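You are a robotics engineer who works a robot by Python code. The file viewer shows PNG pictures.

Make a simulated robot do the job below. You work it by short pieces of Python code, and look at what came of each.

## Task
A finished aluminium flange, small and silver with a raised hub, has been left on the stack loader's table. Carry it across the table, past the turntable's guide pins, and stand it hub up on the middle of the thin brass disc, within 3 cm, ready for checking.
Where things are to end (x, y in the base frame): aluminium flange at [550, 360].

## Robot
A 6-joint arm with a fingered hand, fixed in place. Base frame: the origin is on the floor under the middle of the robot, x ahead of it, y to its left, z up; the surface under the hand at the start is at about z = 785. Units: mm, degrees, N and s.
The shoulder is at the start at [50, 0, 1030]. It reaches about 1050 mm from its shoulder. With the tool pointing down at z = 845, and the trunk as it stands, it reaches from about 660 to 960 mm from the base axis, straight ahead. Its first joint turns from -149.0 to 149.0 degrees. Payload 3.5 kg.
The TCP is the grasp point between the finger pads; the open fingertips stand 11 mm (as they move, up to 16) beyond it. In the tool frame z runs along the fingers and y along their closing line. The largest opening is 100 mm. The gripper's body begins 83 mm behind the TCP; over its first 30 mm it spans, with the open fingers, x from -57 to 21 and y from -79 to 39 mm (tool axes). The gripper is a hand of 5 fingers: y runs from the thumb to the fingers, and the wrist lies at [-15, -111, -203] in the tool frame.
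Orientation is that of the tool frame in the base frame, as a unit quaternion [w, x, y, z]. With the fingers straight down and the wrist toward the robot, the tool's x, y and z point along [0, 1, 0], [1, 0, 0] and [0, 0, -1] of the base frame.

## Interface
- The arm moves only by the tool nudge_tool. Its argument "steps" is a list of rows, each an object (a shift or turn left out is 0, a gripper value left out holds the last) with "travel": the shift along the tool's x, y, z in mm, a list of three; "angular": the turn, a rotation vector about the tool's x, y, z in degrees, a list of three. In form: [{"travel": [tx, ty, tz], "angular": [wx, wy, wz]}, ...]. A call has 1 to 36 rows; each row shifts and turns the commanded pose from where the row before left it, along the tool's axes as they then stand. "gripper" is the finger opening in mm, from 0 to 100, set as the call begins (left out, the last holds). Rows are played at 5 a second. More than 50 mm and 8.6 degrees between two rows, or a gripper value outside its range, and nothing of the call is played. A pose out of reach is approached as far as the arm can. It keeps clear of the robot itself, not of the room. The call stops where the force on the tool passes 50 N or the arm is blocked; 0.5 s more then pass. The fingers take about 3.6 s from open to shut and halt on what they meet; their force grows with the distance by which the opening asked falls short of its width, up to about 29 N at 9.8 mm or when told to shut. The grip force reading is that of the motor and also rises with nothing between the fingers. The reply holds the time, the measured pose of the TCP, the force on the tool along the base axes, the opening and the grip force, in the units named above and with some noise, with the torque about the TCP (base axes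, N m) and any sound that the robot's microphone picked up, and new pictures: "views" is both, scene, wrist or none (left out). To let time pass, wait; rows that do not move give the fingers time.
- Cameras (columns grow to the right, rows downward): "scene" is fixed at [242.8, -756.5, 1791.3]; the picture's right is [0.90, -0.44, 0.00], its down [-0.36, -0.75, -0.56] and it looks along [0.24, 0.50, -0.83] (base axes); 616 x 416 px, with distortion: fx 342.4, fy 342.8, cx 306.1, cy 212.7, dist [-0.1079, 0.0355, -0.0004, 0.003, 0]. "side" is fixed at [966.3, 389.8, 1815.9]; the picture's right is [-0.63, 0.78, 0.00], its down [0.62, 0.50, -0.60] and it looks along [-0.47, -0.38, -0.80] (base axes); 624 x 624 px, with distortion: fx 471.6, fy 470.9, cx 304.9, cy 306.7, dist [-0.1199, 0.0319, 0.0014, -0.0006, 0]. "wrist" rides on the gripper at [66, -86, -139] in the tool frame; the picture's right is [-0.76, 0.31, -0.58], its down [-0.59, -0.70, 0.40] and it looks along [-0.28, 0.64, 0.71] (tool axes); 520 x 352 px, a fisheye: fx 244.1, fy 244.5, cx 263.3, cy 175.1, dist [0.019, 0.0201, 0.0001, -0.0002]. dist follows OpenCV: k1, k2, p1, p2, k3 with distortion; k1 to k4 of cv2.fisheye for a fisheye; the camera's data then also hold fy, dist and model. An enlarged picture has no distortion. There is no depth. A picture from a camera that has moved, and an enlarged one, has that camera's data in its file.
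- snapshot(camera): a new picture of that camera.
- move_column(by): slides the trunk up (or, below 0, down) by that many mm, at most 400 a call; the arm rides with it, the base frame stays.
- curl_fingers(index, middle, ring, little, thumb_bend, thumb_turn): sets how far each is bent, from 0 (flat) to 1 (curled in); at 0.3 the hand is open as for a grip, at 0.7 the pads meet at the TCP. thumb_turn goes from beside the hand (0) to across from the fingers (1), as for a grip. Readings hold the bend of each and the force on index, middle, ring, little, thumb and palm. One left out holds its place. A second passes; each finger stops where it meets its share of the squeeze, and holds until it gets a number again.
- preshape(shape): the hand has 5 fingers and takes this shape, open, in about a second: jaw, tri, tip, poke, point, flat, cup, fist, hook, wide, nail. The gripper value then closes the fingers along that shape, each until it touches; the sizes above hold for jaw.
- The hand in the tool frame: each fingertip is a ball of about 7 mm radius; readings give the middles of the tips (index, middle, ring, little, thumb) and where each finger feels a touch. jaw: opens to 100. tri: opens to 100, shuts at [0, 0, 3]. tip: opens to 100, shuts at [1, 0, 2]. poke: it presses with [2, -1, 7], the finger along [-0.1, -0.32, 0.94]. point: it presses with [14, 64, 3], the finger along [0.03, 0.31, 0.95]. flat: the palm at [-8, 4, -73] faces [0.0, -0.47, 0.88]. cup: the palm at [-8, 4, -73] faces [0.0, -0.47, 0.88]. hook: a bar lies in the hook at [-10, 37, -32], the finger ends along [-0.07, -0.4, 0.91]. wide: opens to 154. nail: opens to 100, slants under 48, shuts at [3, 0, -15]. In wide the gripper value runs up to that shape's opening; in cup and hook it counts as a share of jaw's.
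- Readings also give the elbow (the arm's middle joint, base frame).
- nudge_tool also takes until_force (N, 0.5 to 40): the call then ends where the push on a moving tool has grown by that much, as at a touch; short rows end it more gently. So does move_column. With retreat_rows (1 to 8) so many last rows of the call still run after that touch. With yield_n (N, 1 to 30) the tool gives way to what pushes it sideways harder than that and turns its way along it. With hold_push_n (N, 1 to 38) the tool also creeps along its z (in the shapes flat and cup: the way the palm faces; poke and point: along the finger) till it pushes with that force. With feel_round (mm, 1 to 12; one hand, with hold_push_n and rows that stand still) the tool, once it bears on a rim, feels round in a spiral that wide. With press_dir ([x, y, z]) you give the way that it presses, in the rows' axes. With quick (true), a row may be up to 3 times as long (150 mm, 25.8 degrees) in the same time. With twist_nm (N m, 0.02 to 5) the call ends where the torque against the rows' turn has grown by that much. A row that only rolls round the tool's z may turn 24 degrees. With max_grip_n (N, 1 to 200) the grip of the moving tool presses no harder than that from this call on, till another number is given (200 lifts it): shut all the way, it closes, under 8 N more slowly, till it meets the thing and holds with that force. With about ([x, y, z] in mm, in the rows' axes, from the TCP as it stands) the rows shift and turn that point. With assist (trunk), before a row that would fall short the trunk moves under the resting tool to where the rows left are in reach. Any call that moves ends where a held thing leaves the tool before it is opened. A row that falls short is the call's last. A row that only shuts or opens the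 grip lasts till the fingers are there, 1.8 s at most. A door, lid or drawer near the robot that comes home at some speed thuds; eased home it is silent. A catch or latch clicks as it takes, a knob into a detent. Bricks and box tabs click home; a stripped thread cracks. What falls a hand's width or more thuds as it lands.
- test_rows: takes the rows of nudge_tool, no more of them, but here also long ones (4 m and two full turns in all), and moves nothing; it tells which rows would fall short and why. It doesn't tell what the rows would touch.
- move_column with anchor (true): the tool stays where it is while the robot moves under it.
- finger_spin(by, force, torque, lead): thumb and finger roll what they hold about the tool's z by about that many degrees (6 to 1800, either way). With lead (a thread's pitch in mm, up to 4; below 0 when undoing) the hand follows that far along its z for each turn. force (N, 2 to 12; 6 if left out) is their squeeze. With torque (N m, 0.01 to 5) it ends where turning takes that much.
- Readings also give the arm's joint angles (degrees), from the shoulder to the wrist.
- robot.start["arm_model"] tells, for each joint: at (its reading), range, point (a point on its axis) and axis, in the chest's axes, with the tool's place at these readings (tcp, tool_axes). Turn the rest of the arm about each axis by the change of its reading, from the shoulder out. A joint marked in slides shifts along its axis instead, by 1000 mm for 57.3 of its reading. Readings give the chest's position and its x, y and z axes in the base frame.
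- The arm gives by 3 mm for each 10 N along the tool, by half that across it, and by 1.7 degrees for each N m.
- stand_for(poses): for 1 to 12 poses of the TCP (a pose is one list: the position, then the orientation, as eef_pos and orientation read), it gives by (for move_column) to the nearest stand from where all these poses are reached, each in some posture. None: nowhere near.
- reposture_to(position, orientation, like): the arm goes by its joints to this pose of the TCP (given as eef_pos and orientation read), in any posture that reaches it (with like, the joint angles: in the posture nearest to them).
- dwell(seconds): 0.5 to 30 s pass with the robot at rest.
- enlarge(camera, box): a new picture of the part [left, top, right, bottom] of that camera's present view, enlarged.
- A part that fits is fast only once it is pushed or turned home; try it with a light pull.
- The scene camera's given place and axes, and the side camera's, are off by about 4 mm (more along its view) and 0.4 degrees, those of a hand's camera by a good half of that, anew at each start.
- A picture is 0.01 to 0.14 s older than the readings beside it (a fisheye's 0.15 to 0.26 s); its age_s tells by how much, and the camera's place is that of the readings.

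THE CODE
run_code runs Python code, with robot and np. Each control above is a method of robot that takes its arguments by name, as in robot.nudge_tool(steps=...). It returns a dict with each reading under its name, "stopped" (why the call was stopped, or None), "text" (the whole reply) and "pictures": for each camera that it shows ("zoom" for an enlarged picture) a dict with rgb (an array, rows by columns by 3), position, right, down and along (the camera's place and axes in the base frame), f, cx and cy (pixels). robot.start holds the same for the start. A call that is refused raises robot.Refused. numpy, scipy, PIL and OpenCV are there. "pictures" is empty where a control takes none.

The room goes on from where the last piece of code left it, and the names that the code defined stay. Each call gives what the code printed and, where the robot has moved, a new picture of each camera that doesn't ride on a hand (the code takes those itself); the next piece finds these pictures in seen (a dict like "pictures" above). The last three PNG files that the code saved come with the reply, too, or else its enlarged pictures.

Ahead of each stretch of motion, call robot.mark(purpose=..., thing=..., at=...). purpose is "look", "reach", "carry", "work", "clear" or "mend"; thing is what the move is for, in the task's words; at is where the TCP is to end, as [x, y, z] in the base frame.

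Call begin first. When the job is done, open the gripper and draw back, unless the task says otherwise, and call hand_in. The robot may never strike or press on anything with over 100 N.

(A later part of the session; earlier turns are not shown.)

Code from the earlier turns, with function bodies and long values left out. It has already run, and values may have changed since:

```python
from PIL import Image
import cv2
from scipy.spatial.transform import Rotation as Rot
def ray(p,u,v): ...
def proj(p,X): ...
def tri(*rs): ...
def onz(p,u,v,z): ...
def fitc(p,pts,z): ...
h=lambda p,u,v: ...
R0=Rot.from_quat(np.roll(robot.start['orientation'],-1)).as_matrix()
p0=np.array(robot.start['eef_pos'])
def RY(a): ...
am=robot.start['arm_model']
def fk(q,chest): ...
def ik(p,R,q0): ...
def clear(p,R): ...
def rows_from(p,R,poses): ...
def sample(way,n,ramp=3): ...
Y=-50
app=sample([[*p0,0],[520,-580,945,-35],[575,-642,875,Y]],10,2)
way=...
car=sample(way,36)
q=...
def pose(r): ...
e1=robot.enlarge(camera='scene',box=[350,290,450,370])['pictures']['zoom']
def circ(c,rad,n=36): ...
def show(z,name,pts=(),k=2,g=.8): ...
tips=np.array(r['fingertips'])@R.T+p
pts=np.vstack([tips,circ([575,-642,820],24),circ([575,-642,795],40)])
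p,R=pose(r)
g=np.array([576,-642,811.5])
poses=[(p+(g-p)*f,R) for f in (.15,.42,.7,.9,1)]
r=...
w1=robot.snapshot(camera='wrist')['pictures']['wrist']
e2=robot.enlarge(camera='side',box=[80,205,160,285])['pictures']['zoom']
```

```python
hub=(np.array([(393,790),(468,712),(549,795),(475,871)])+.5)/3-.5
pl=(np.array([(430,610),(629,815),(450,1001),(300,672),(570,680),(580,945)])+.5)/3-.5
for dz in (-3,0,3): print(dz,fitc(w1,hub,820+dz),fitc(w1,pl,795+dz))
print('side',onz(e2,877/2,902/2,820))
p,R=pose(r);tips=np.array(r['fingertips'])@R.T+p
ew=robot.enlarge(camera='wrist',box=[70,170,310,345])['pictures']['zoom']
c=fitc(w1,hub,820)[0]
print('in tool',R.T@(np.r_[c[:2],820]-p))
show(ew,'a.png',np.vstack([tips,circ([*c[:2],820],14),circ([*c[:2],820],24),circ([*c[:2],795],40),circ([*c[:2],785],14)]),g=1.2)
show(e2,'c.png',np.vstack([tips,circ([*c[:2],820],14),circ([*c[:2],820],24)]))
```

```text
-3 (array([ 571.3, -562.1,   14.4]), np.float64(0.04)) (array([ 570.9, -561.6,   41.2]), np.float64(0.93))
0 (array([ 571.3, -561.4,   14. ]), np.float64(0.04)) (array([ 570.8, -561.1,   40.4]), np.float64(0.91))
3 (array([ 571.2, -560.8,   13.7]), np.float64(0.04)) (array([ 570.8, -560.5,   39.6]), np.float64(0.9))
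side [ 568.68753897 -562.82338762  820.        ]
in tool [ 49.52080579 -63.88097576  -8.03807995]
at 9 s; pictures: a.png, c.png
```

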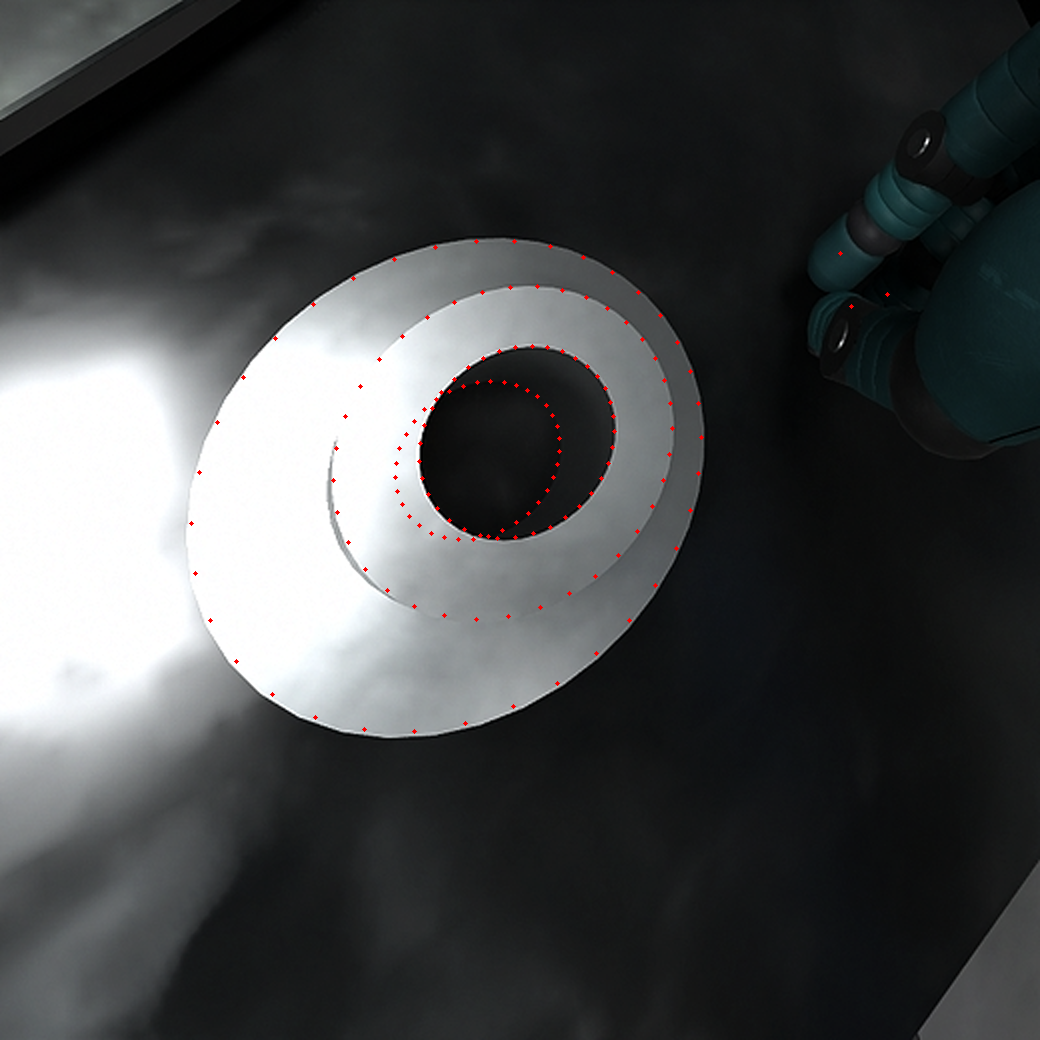

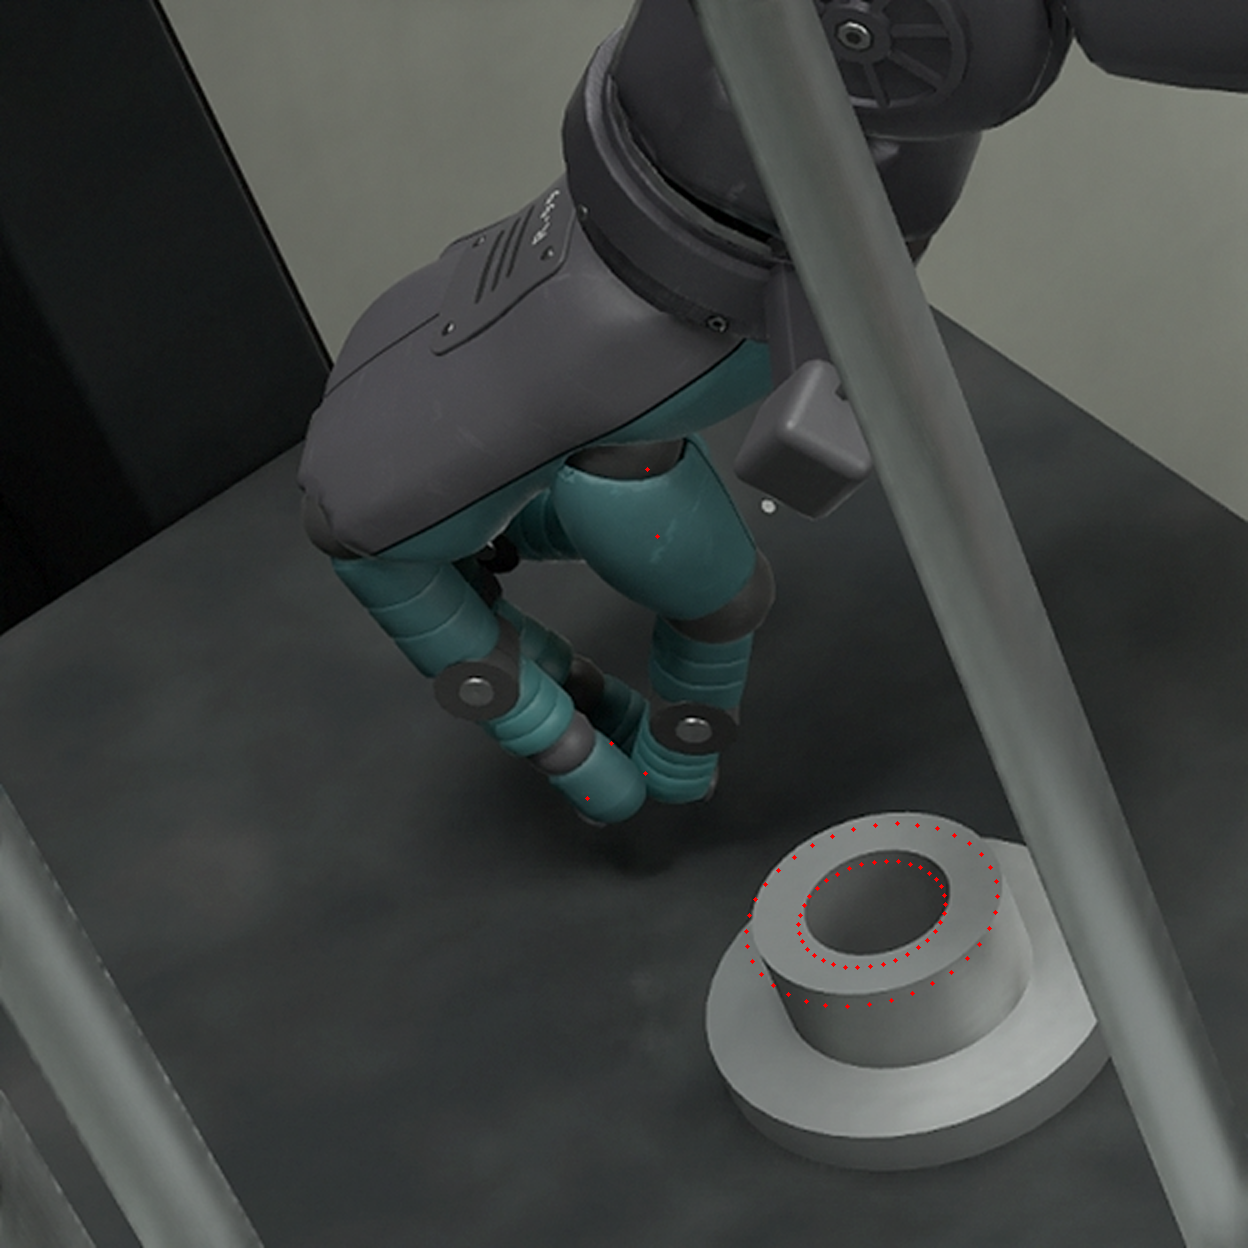

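```python
p,R=pose(r)
F=np.array([572.5,-563,0]);g=F+19*R[:,1];g[2]=811
robot.mark(purpose='mend',thing='aluminium flange',at=g.round().tolist())
poses=[(np.r_[(p+(g-p)*f)[:2],z],R) for f,z in ((.02,819),(.12,833),(.35,844),(.65,847),(.9,844),(1,839))]
r=robot.nudge_tool(steps=rows_from(p,R,poses),gripper=23);print(r['text'])
def look(r,c,box_w=[170,150,330,300],box_s=[95,215,170,290]):
    global ew,e2
    p,R=pose(r);tips=np.array(r['fingertips'])@R.T+p;print(tips.round(1))
    ew=robot.enlarge(camera='wrist',box=box_w)['pictures']['zoom']
    e2=robot.enlarge(camera='side',box=box_s)['pictures']['zoom']
    pts=np.vstack([tips[[0,1,4]],circ(c,14),circ(c,24),circ(np.array(c)-[0,0,25],40)])
    show(ew,'a.png',pts,g=.7);show(e2,'c.png',pts)
    return pts
pts=look(r,[572.5,-563,820])
e1=robot.enlarge(camera='scene',box=[340,280,430,350])['pictures']['zoom'];show(e1,'b.png',pts)
```

```text
clock: 10.2
eef_pos: [586.8, -576.5, 839.6]
orientation: [0.0, 0.94, 0.341, 0.0]
contact_force: [0.9, -0.3, -1.5]
torque: [-0.01, 0.0, 0.0]
finger_gap: 21.5
grip_force: 0.1
shape: tri
bend: [0.6, 0.61, 0.93, 0.96, 0.61, 1.0]
finger forces: [0.1, 0.0, 0.0, 0.0, 0.1, 0.0]
fingertips: [[8.9, 18.4, 3.8], [-8.8, 17.5, 4.5], [-23.4, -16.7, -40.3], [-33.5, -15.2, -48.6], [-0.2, -19.1, 3.5]]
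joint angles: [47.8, 91.0, 0.0, 11.2, -1.8, -54.2, 3.0]
elbow: [437.9, -428.1, 1037.5]
joints allow a turn about the tool's z of: [100.0, -90.0]
trunk travel left (down, up): [-525.0, 185.0]
chest position: [-1.2, -0.3, 1029.3]
chest axes: [[1.0, 0.0, 0.0008], [0.0, 1.0, 0.0005], [-0.0008, -0.0005, 1.0]]
[[ 605.4 -584.9  835.8]
 [ 591.3 -595.6  835.1]
 [ 558.1 -578.7  879.9]
 [ 551.3 -586.3  888.2]
 [ 574.4 -562.   836.1]]
at 10 s; pictures: scene, side, a.png, c.png, b.png
```

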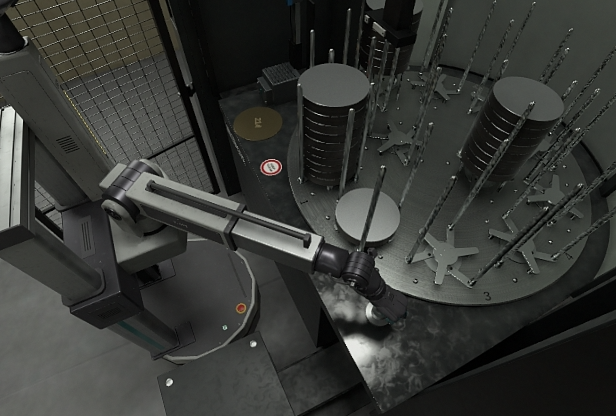

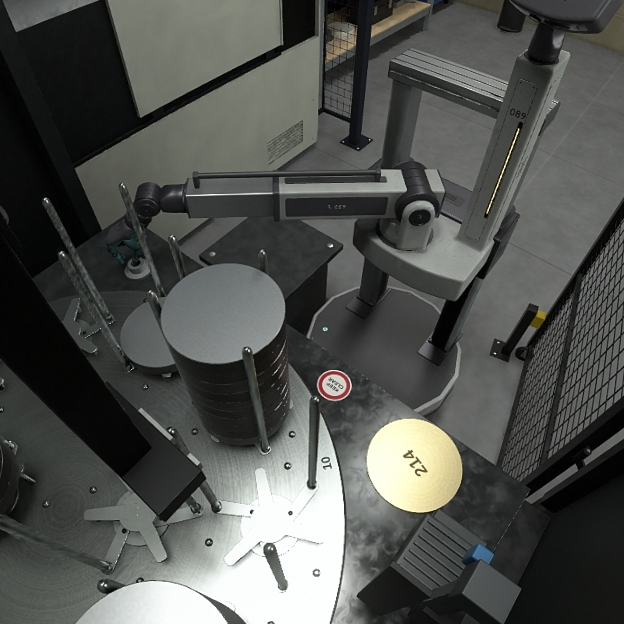

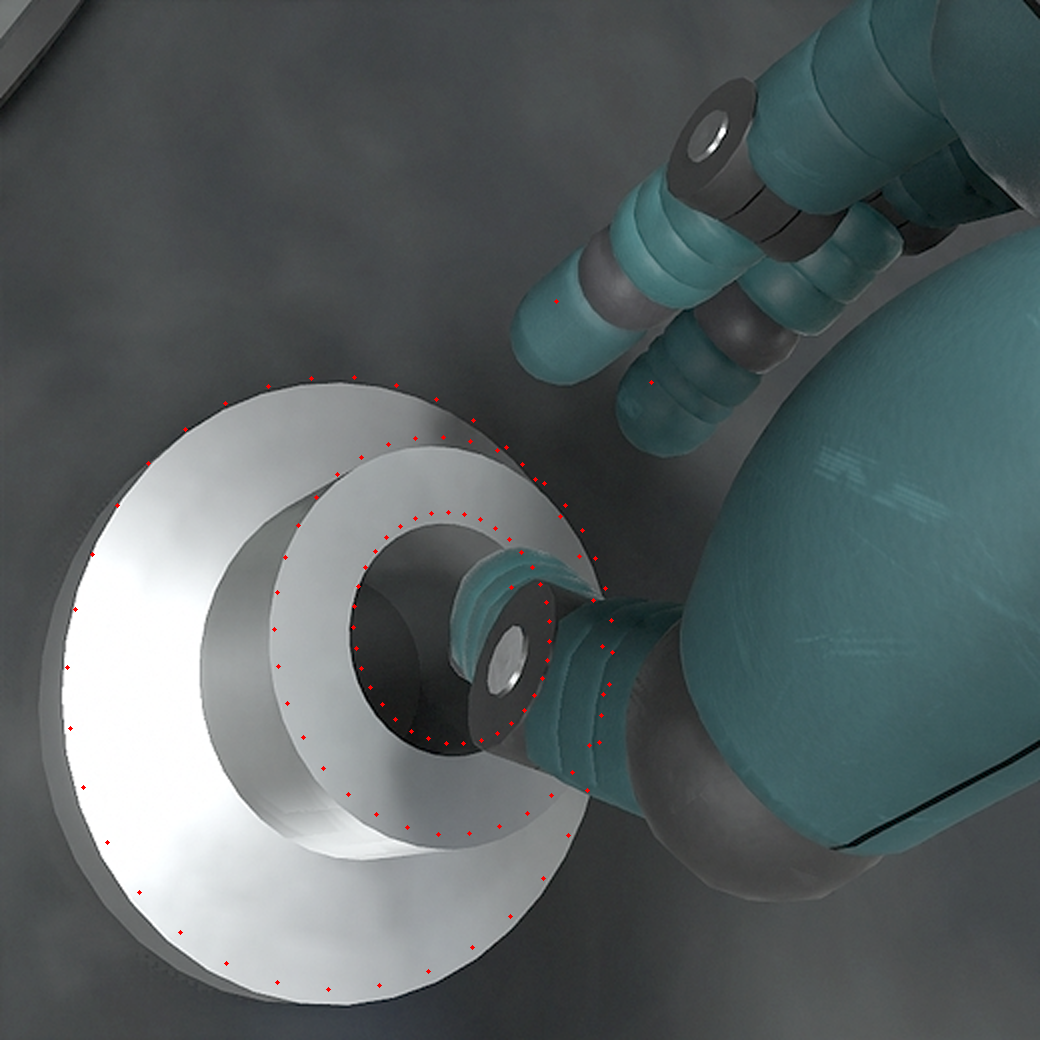

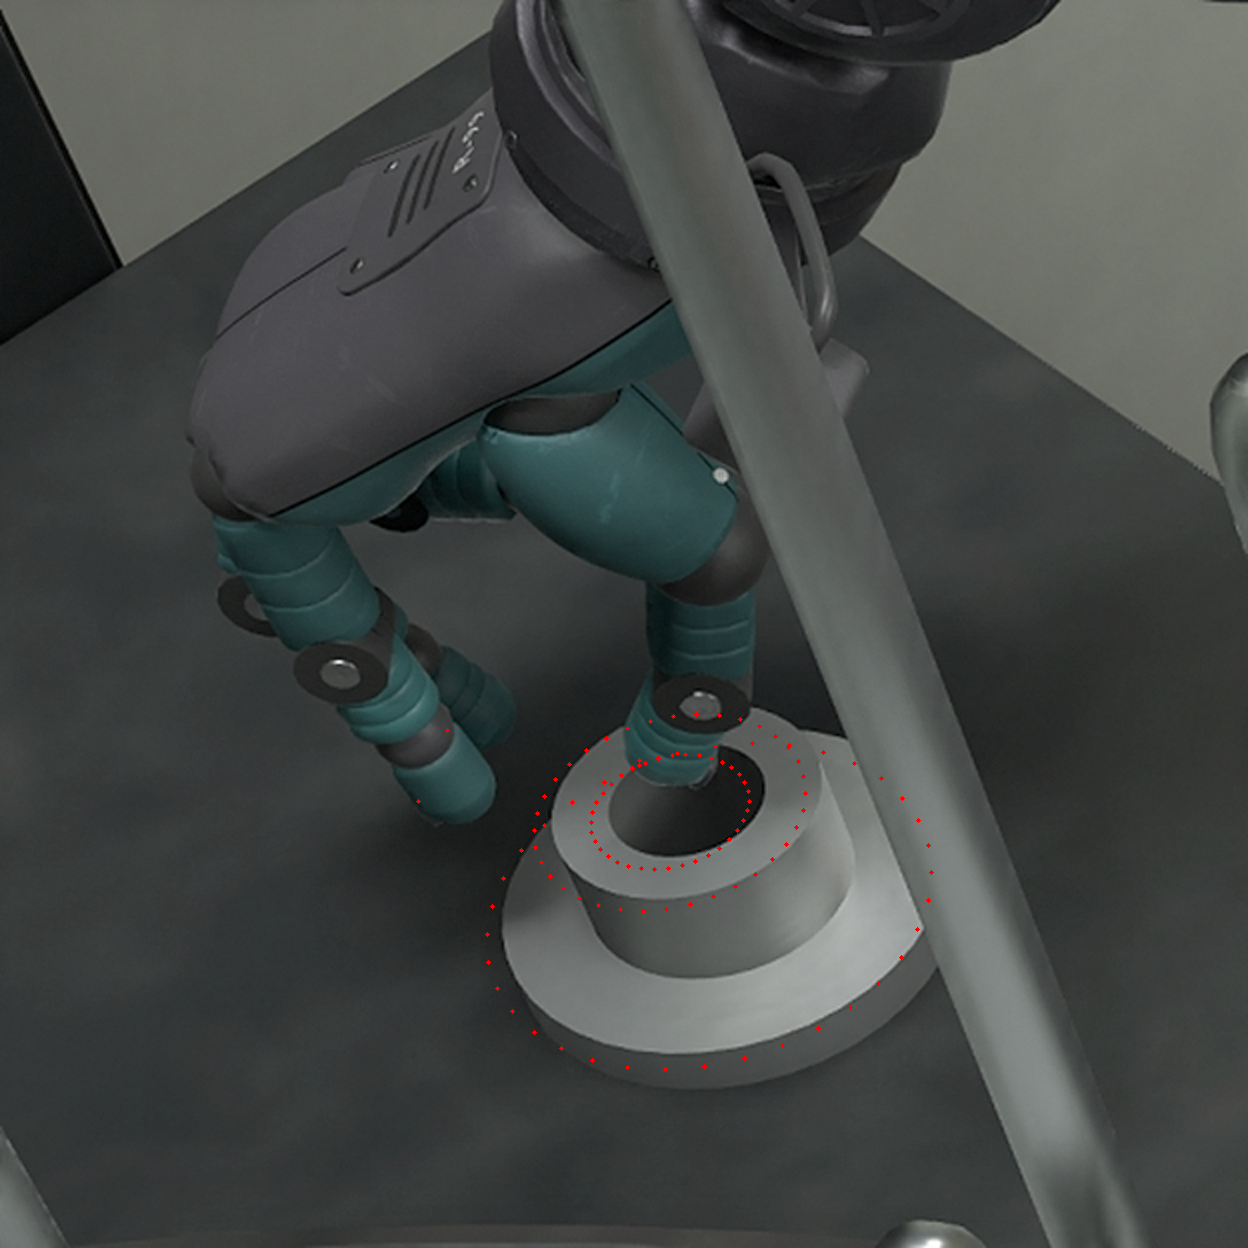

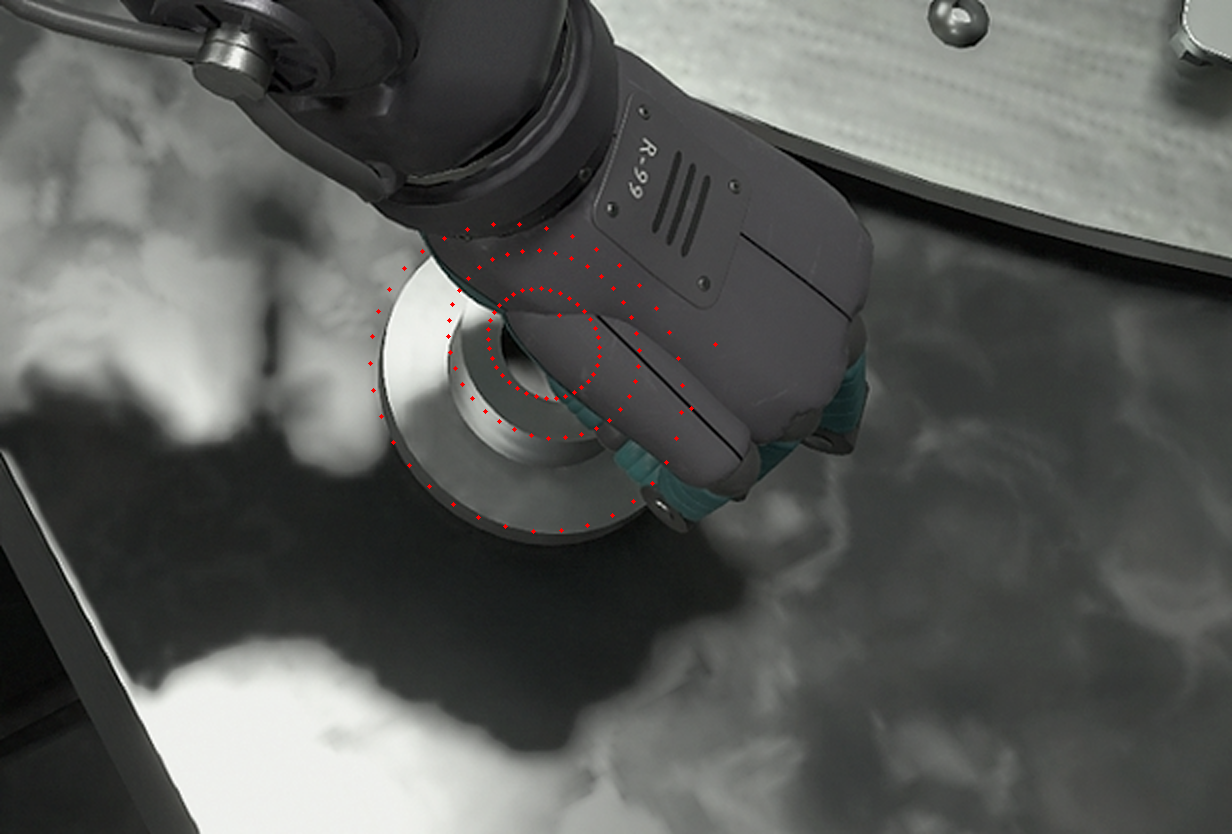

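```python
p,R=pose(r)
poses=[(np.r_[p[:2]+[-1,-1],z],R) for z in (833,825,817,810.5)]
r=robot.nudge_tool(steps=rows_from(p,R,poses),until_force=5);print(r['text'])
if not r['stopped'] and r['eef_pos'][2]<813 and max(r['finger forces'])<1:
    r=robot.nudge_tool(steps=[{'travel':[0,0,0]}],gripper=0,max_grip_n=15);print(r['text'])
pts=look(r,[572.5,-563,820],box_w=[160,150,340,320])
```

```text
clock: 11.8
eef_pos: [584.7, -578.2, 811.1]
orientation: [-0.002, 0.94, 0.341, 0.001]
contact_force: [0.0, -0.5, 2.5]
torque: [0.1, 0.05, -0.03]
finger_gap: 20.5
grip_force: 0.1
shape: tri
bend: [0.6, 0.61, 0.93, 0.96, 0.62, 1.0]
finger forces: [0.0, 0.0, 0.0, 0.0, 3.8, 0.1]
fingertips: [[8.9, 18.4, 3.8], [-8.8, 17.5, 4.5], [-23.4, -16.7, -40.3], [-33.5, -15.2, -48.6], [0.4, -18.0, 3.5]]
touch: [-, -, -, -, [0.4, -34.6, -8.0]]
joint angles: [47.9, 88.7, 0.0, 11.3, -1.7, -52.0, 2.9]
elbow: [435.3, -429.6, 1015.4]
joints allow a turn about the tool's z of: [100.0, -90.0]
trunk travel left (down, up): [-525.0, 185.0]
chest position: [-1.4, -0.2, 1029.4]
chest axes: [[1.0, 0.0, 0.001], [0.0, 1.0, 0.0004], [-0.001, -0.0004, 1.0]]
[[ 603.3 -586.6  807.3]
 [ 589.2 -597.3  806.5]
 [ 556.  -580.6  851.4]
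 [ 549.2 -588.2  859.6]
 [ 573.5 -564.1  807.7]]
at 12 s; pictures: scene, side, a.png, c.png
```

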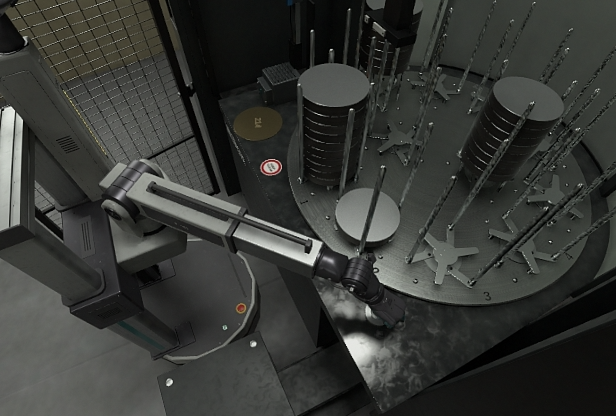

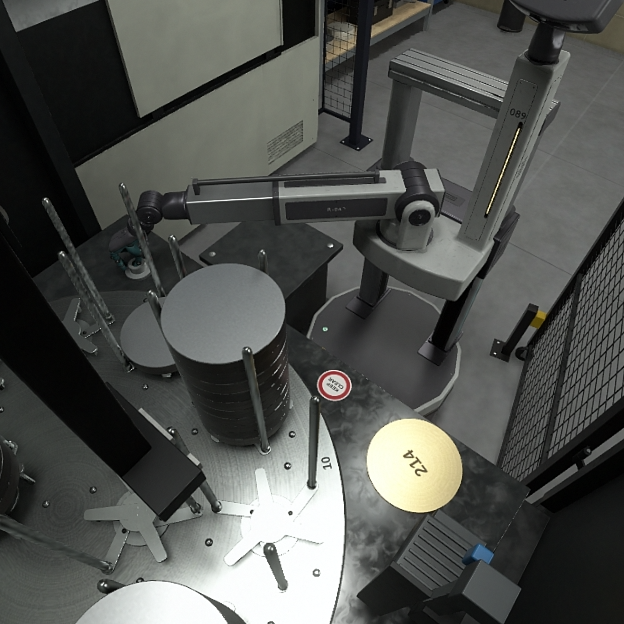

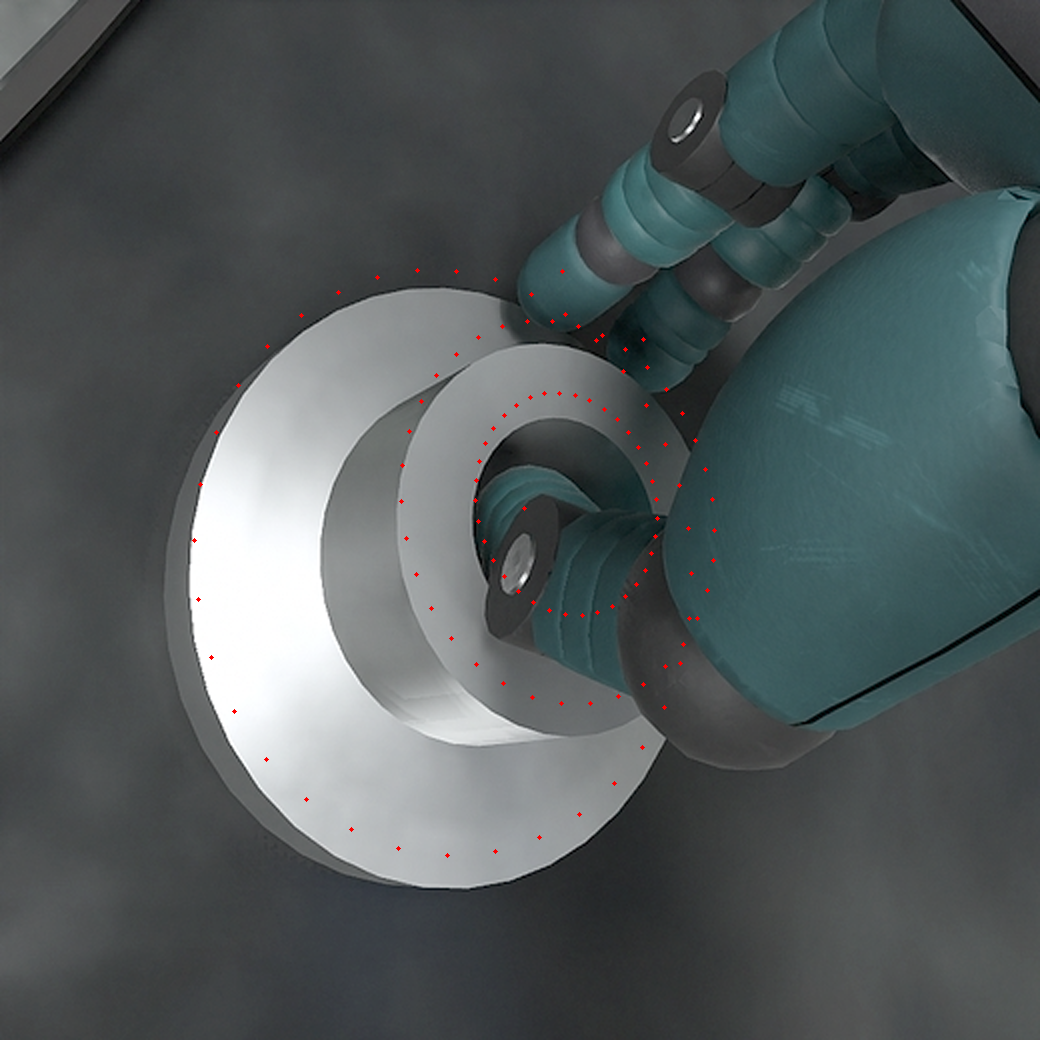

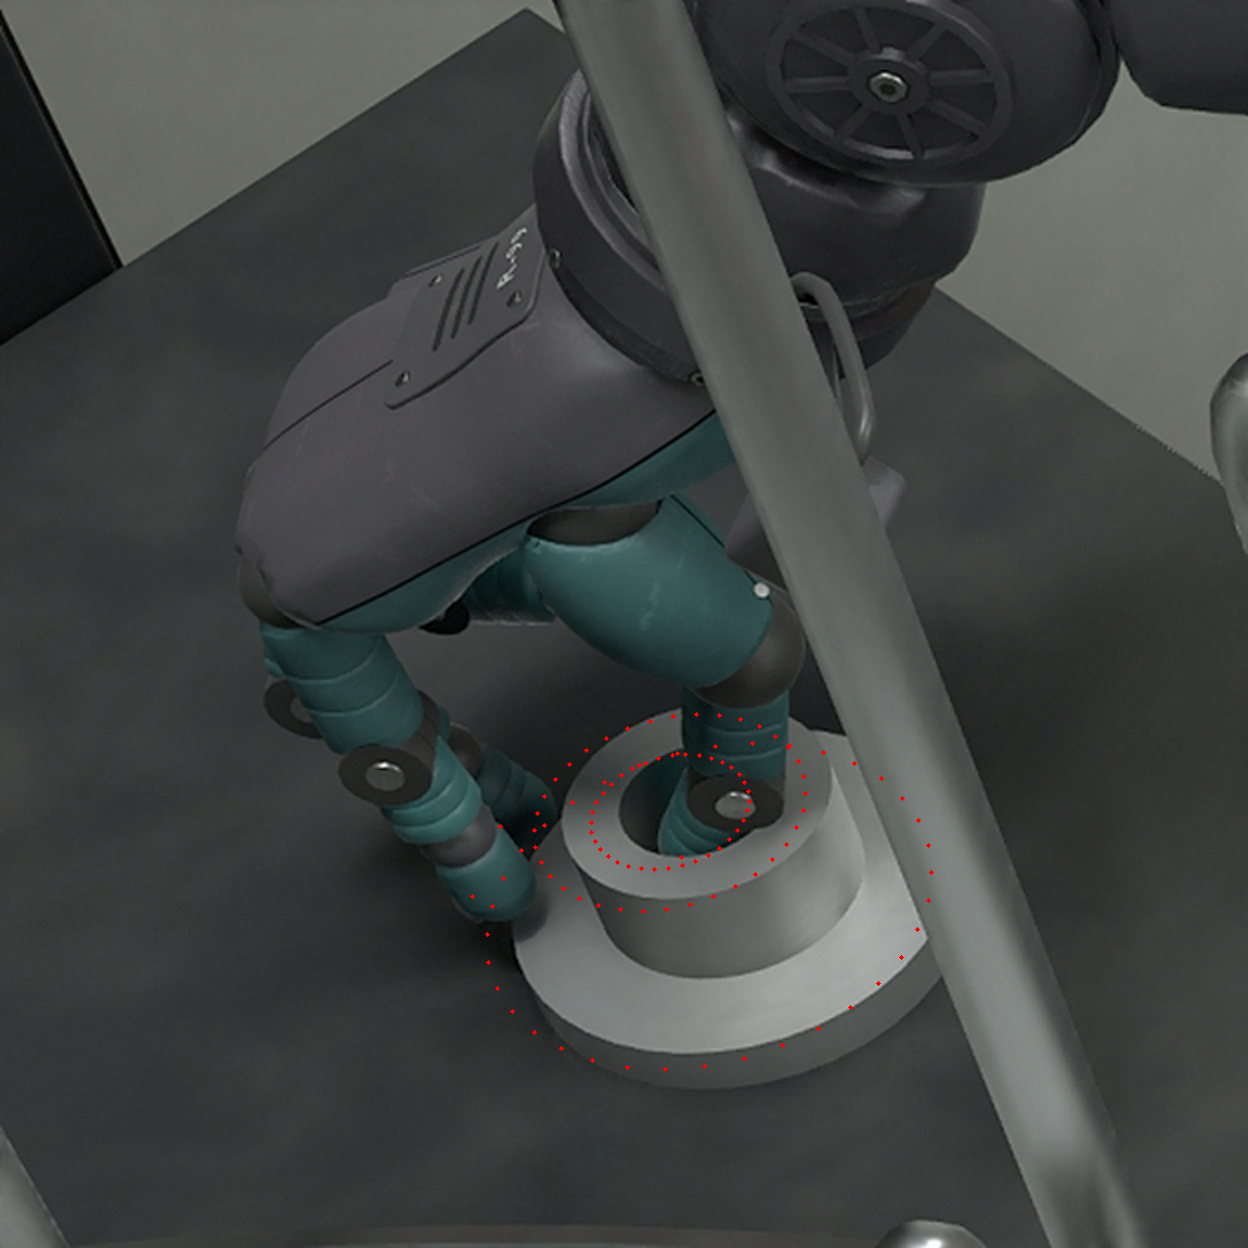

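```python
r=robot.nudge_tool(steps=[{'travel':[0,0,0]}],gripper=0,max_grip_n=15);print(r['text'])
pts=look(r,[572.5,-563,820],box_w=[160,150,340,320])
```

```text
clock: 13.3
eef_pos: [585.3, -578.0, 809.0]
orientation: [-0.002, 0.94, 0.341, 0.001]
contact_force: [-0.2, 0.1, -0.1]
mean force: [0.06, -0.17, 0.71]
torque: [0.05, -0.03, -0.02]
finger_gap: 7.9
grip_force: 10.2
shape: tri
bend: [0.67, 0.68, 0.96, 0.99, 0.68, 1.0]
finger forces: [1.9, 4.5, 0.0, 0.0, 6.3, 0.0]
fingertips: [[8.0, 10.8, 2.8], [-9.1, 9.3, 4.1], [-23.0, -17.7, -44.5], [-30.9, -16.9, -55.2], [1.4, -9.1, 1.8]]
touch: [[7.0, 6.0, 2.7], [-6.4, 4.6, 4.6], -, -, [0.1, -3.8, 2.7]]
joint angles: [47.9, 88.6, 0.0, 11.3, -1.7, -51.8, 2.9]
elbow: [438.0, -425.4, 1019.0]
joints allow a turn about the tool's z of: [100.0, -90.0]
trunk travel left (down, up): [-525.0, 185.0]
chest position: [-1.2, -0.4, 1029.3]
chest axes: [[1.0, 0.0, 0.0008], [0.0, 1.0, 0.0006], [-0.0008, -0.0006, 1.0]]
[[ 598.4 -581.1  806.2]
 [ 584.3 -591.   804.8]
 [ 556.3 -579.4  853.5]
 [ 550.7 -585.1  864.2]
 [ 580.5 -570.1  807.2]]
at 13 s; pictures: scene, side, a.png, c.png
```

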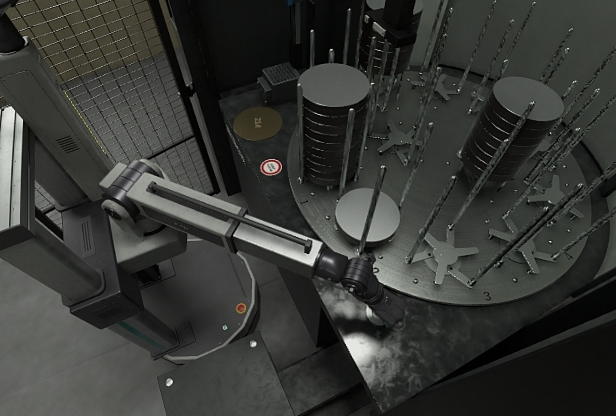

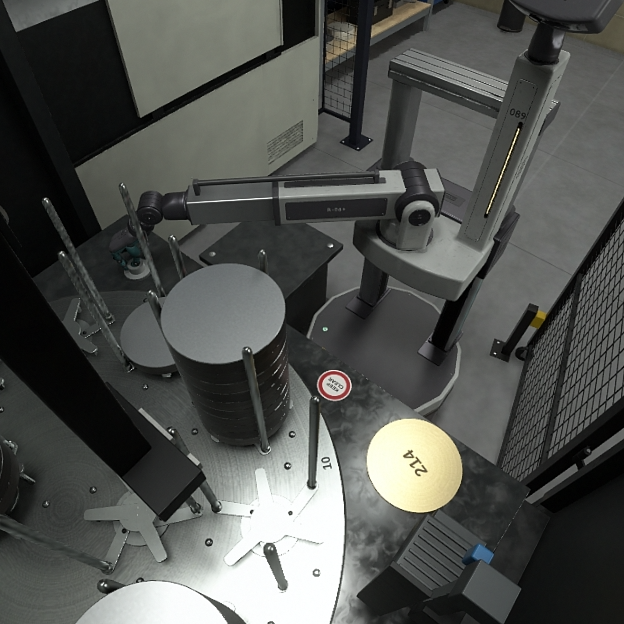

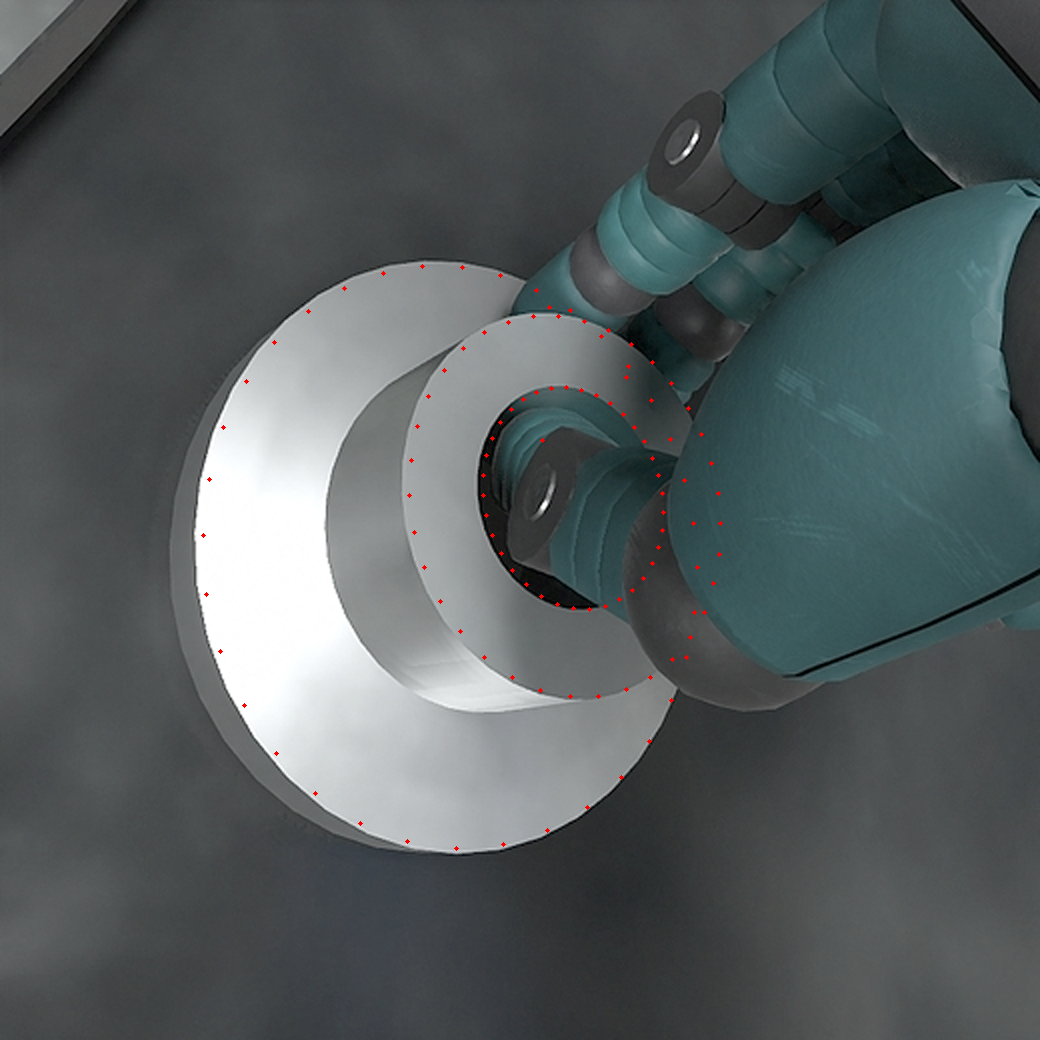

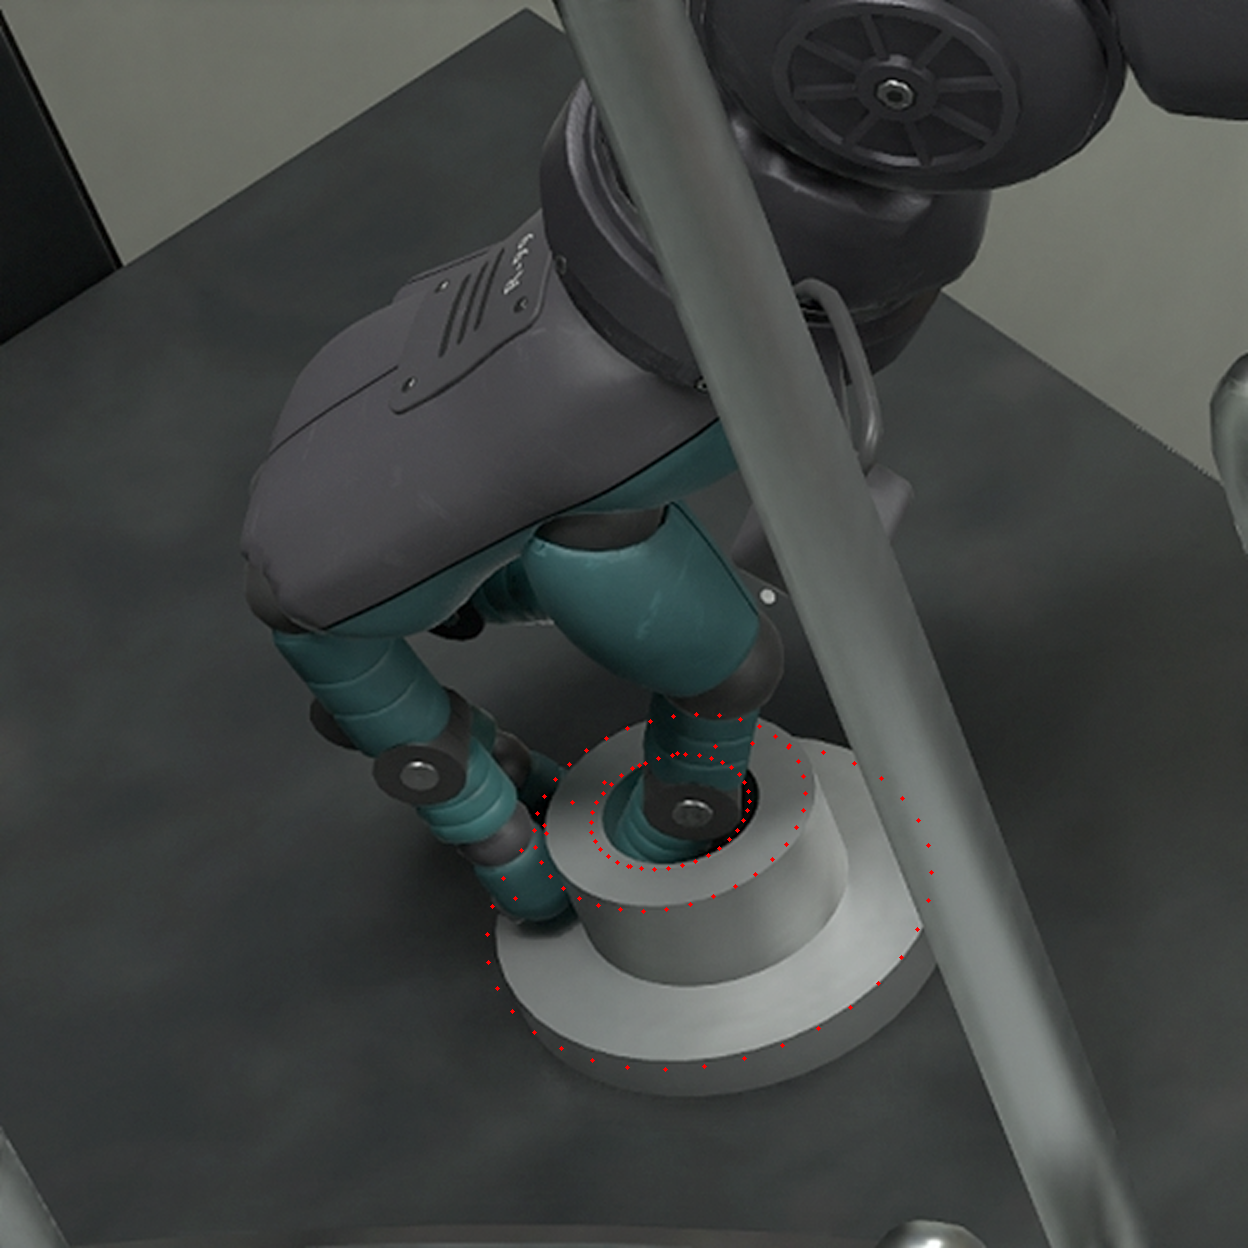

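```python
p,R=pose(r);pg=p.copy()
goal=np.array([550,360,811.])+19*RY(-25)[:,1]
robot.mark(purpose='carry',thing='aluminium flange',at=goal.round().tolist())
r=robot.nudge_tool(steps=[{'travel':[0,0,-d]} for d in (1,3,5,6,5)],max_grip_n=25);print(r['text'])
p,R=pose(r)
pts=look(r,np.array([572.5,-563,820])+p-pg,box_w=[160,150,340,320])
```

```text
clock: 14.7
eef_pos: [584.1, -577.6, 829.5]
orientation: [-0.001, 0.94, 0.341, 0.001]
contact_force: [0.7, 0.1, -2.0]
torque: [-0.07, 0.02, 0.01]
finger_gap: 2.0
grip_force: 24.7
shape: tri
bend: [0.68, 0.7, 1.0, 1.0, 0.69, 1.0]
finger forces: [11.2, 11.3, 0.1, 0.0, 23.1, 0.1]
fingertips: [[7.5, 8.9, 3.0], [-11.1, 6.8, 3.0], [-22.6, -19.0, -54.5], [-32.2, -16.9, -62.4], [0.7, -8.9, 2.6]]
touch: [[6.9, 5.5, 3.2], [-7.4, 2.8, 4.5], -, -, [-0.7, -5.5, 1.4]]
joint angles: [47.9, 90.3, 0.0, 11.2, -1.7, -53.4, 2.9]
elbow: [437.1, -427.0, 1034.7]
joints allow a turn about the tool's z of: [100.0, -90.0]
trunk travel left (down, up): [-525.0, 185.0]
chest position: [-1.2, -0.4, 1029.3]
chest axes: [[1.0, 0.0, 0.0007], [0.0, 1.0, 0.0006], [-0.0007, -0.0006, 1.0]]
[[ 595.6 -579.6  826.5]
 [ 579.9 -589.9  826.5]
 [ 554.5 -577.6  884. ]
 [ 548.5 -585.4  891.8]
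 [ 578.9 -570.3  826.9]]
at 15 s; pictures: scene, side, a.png, c.png
```

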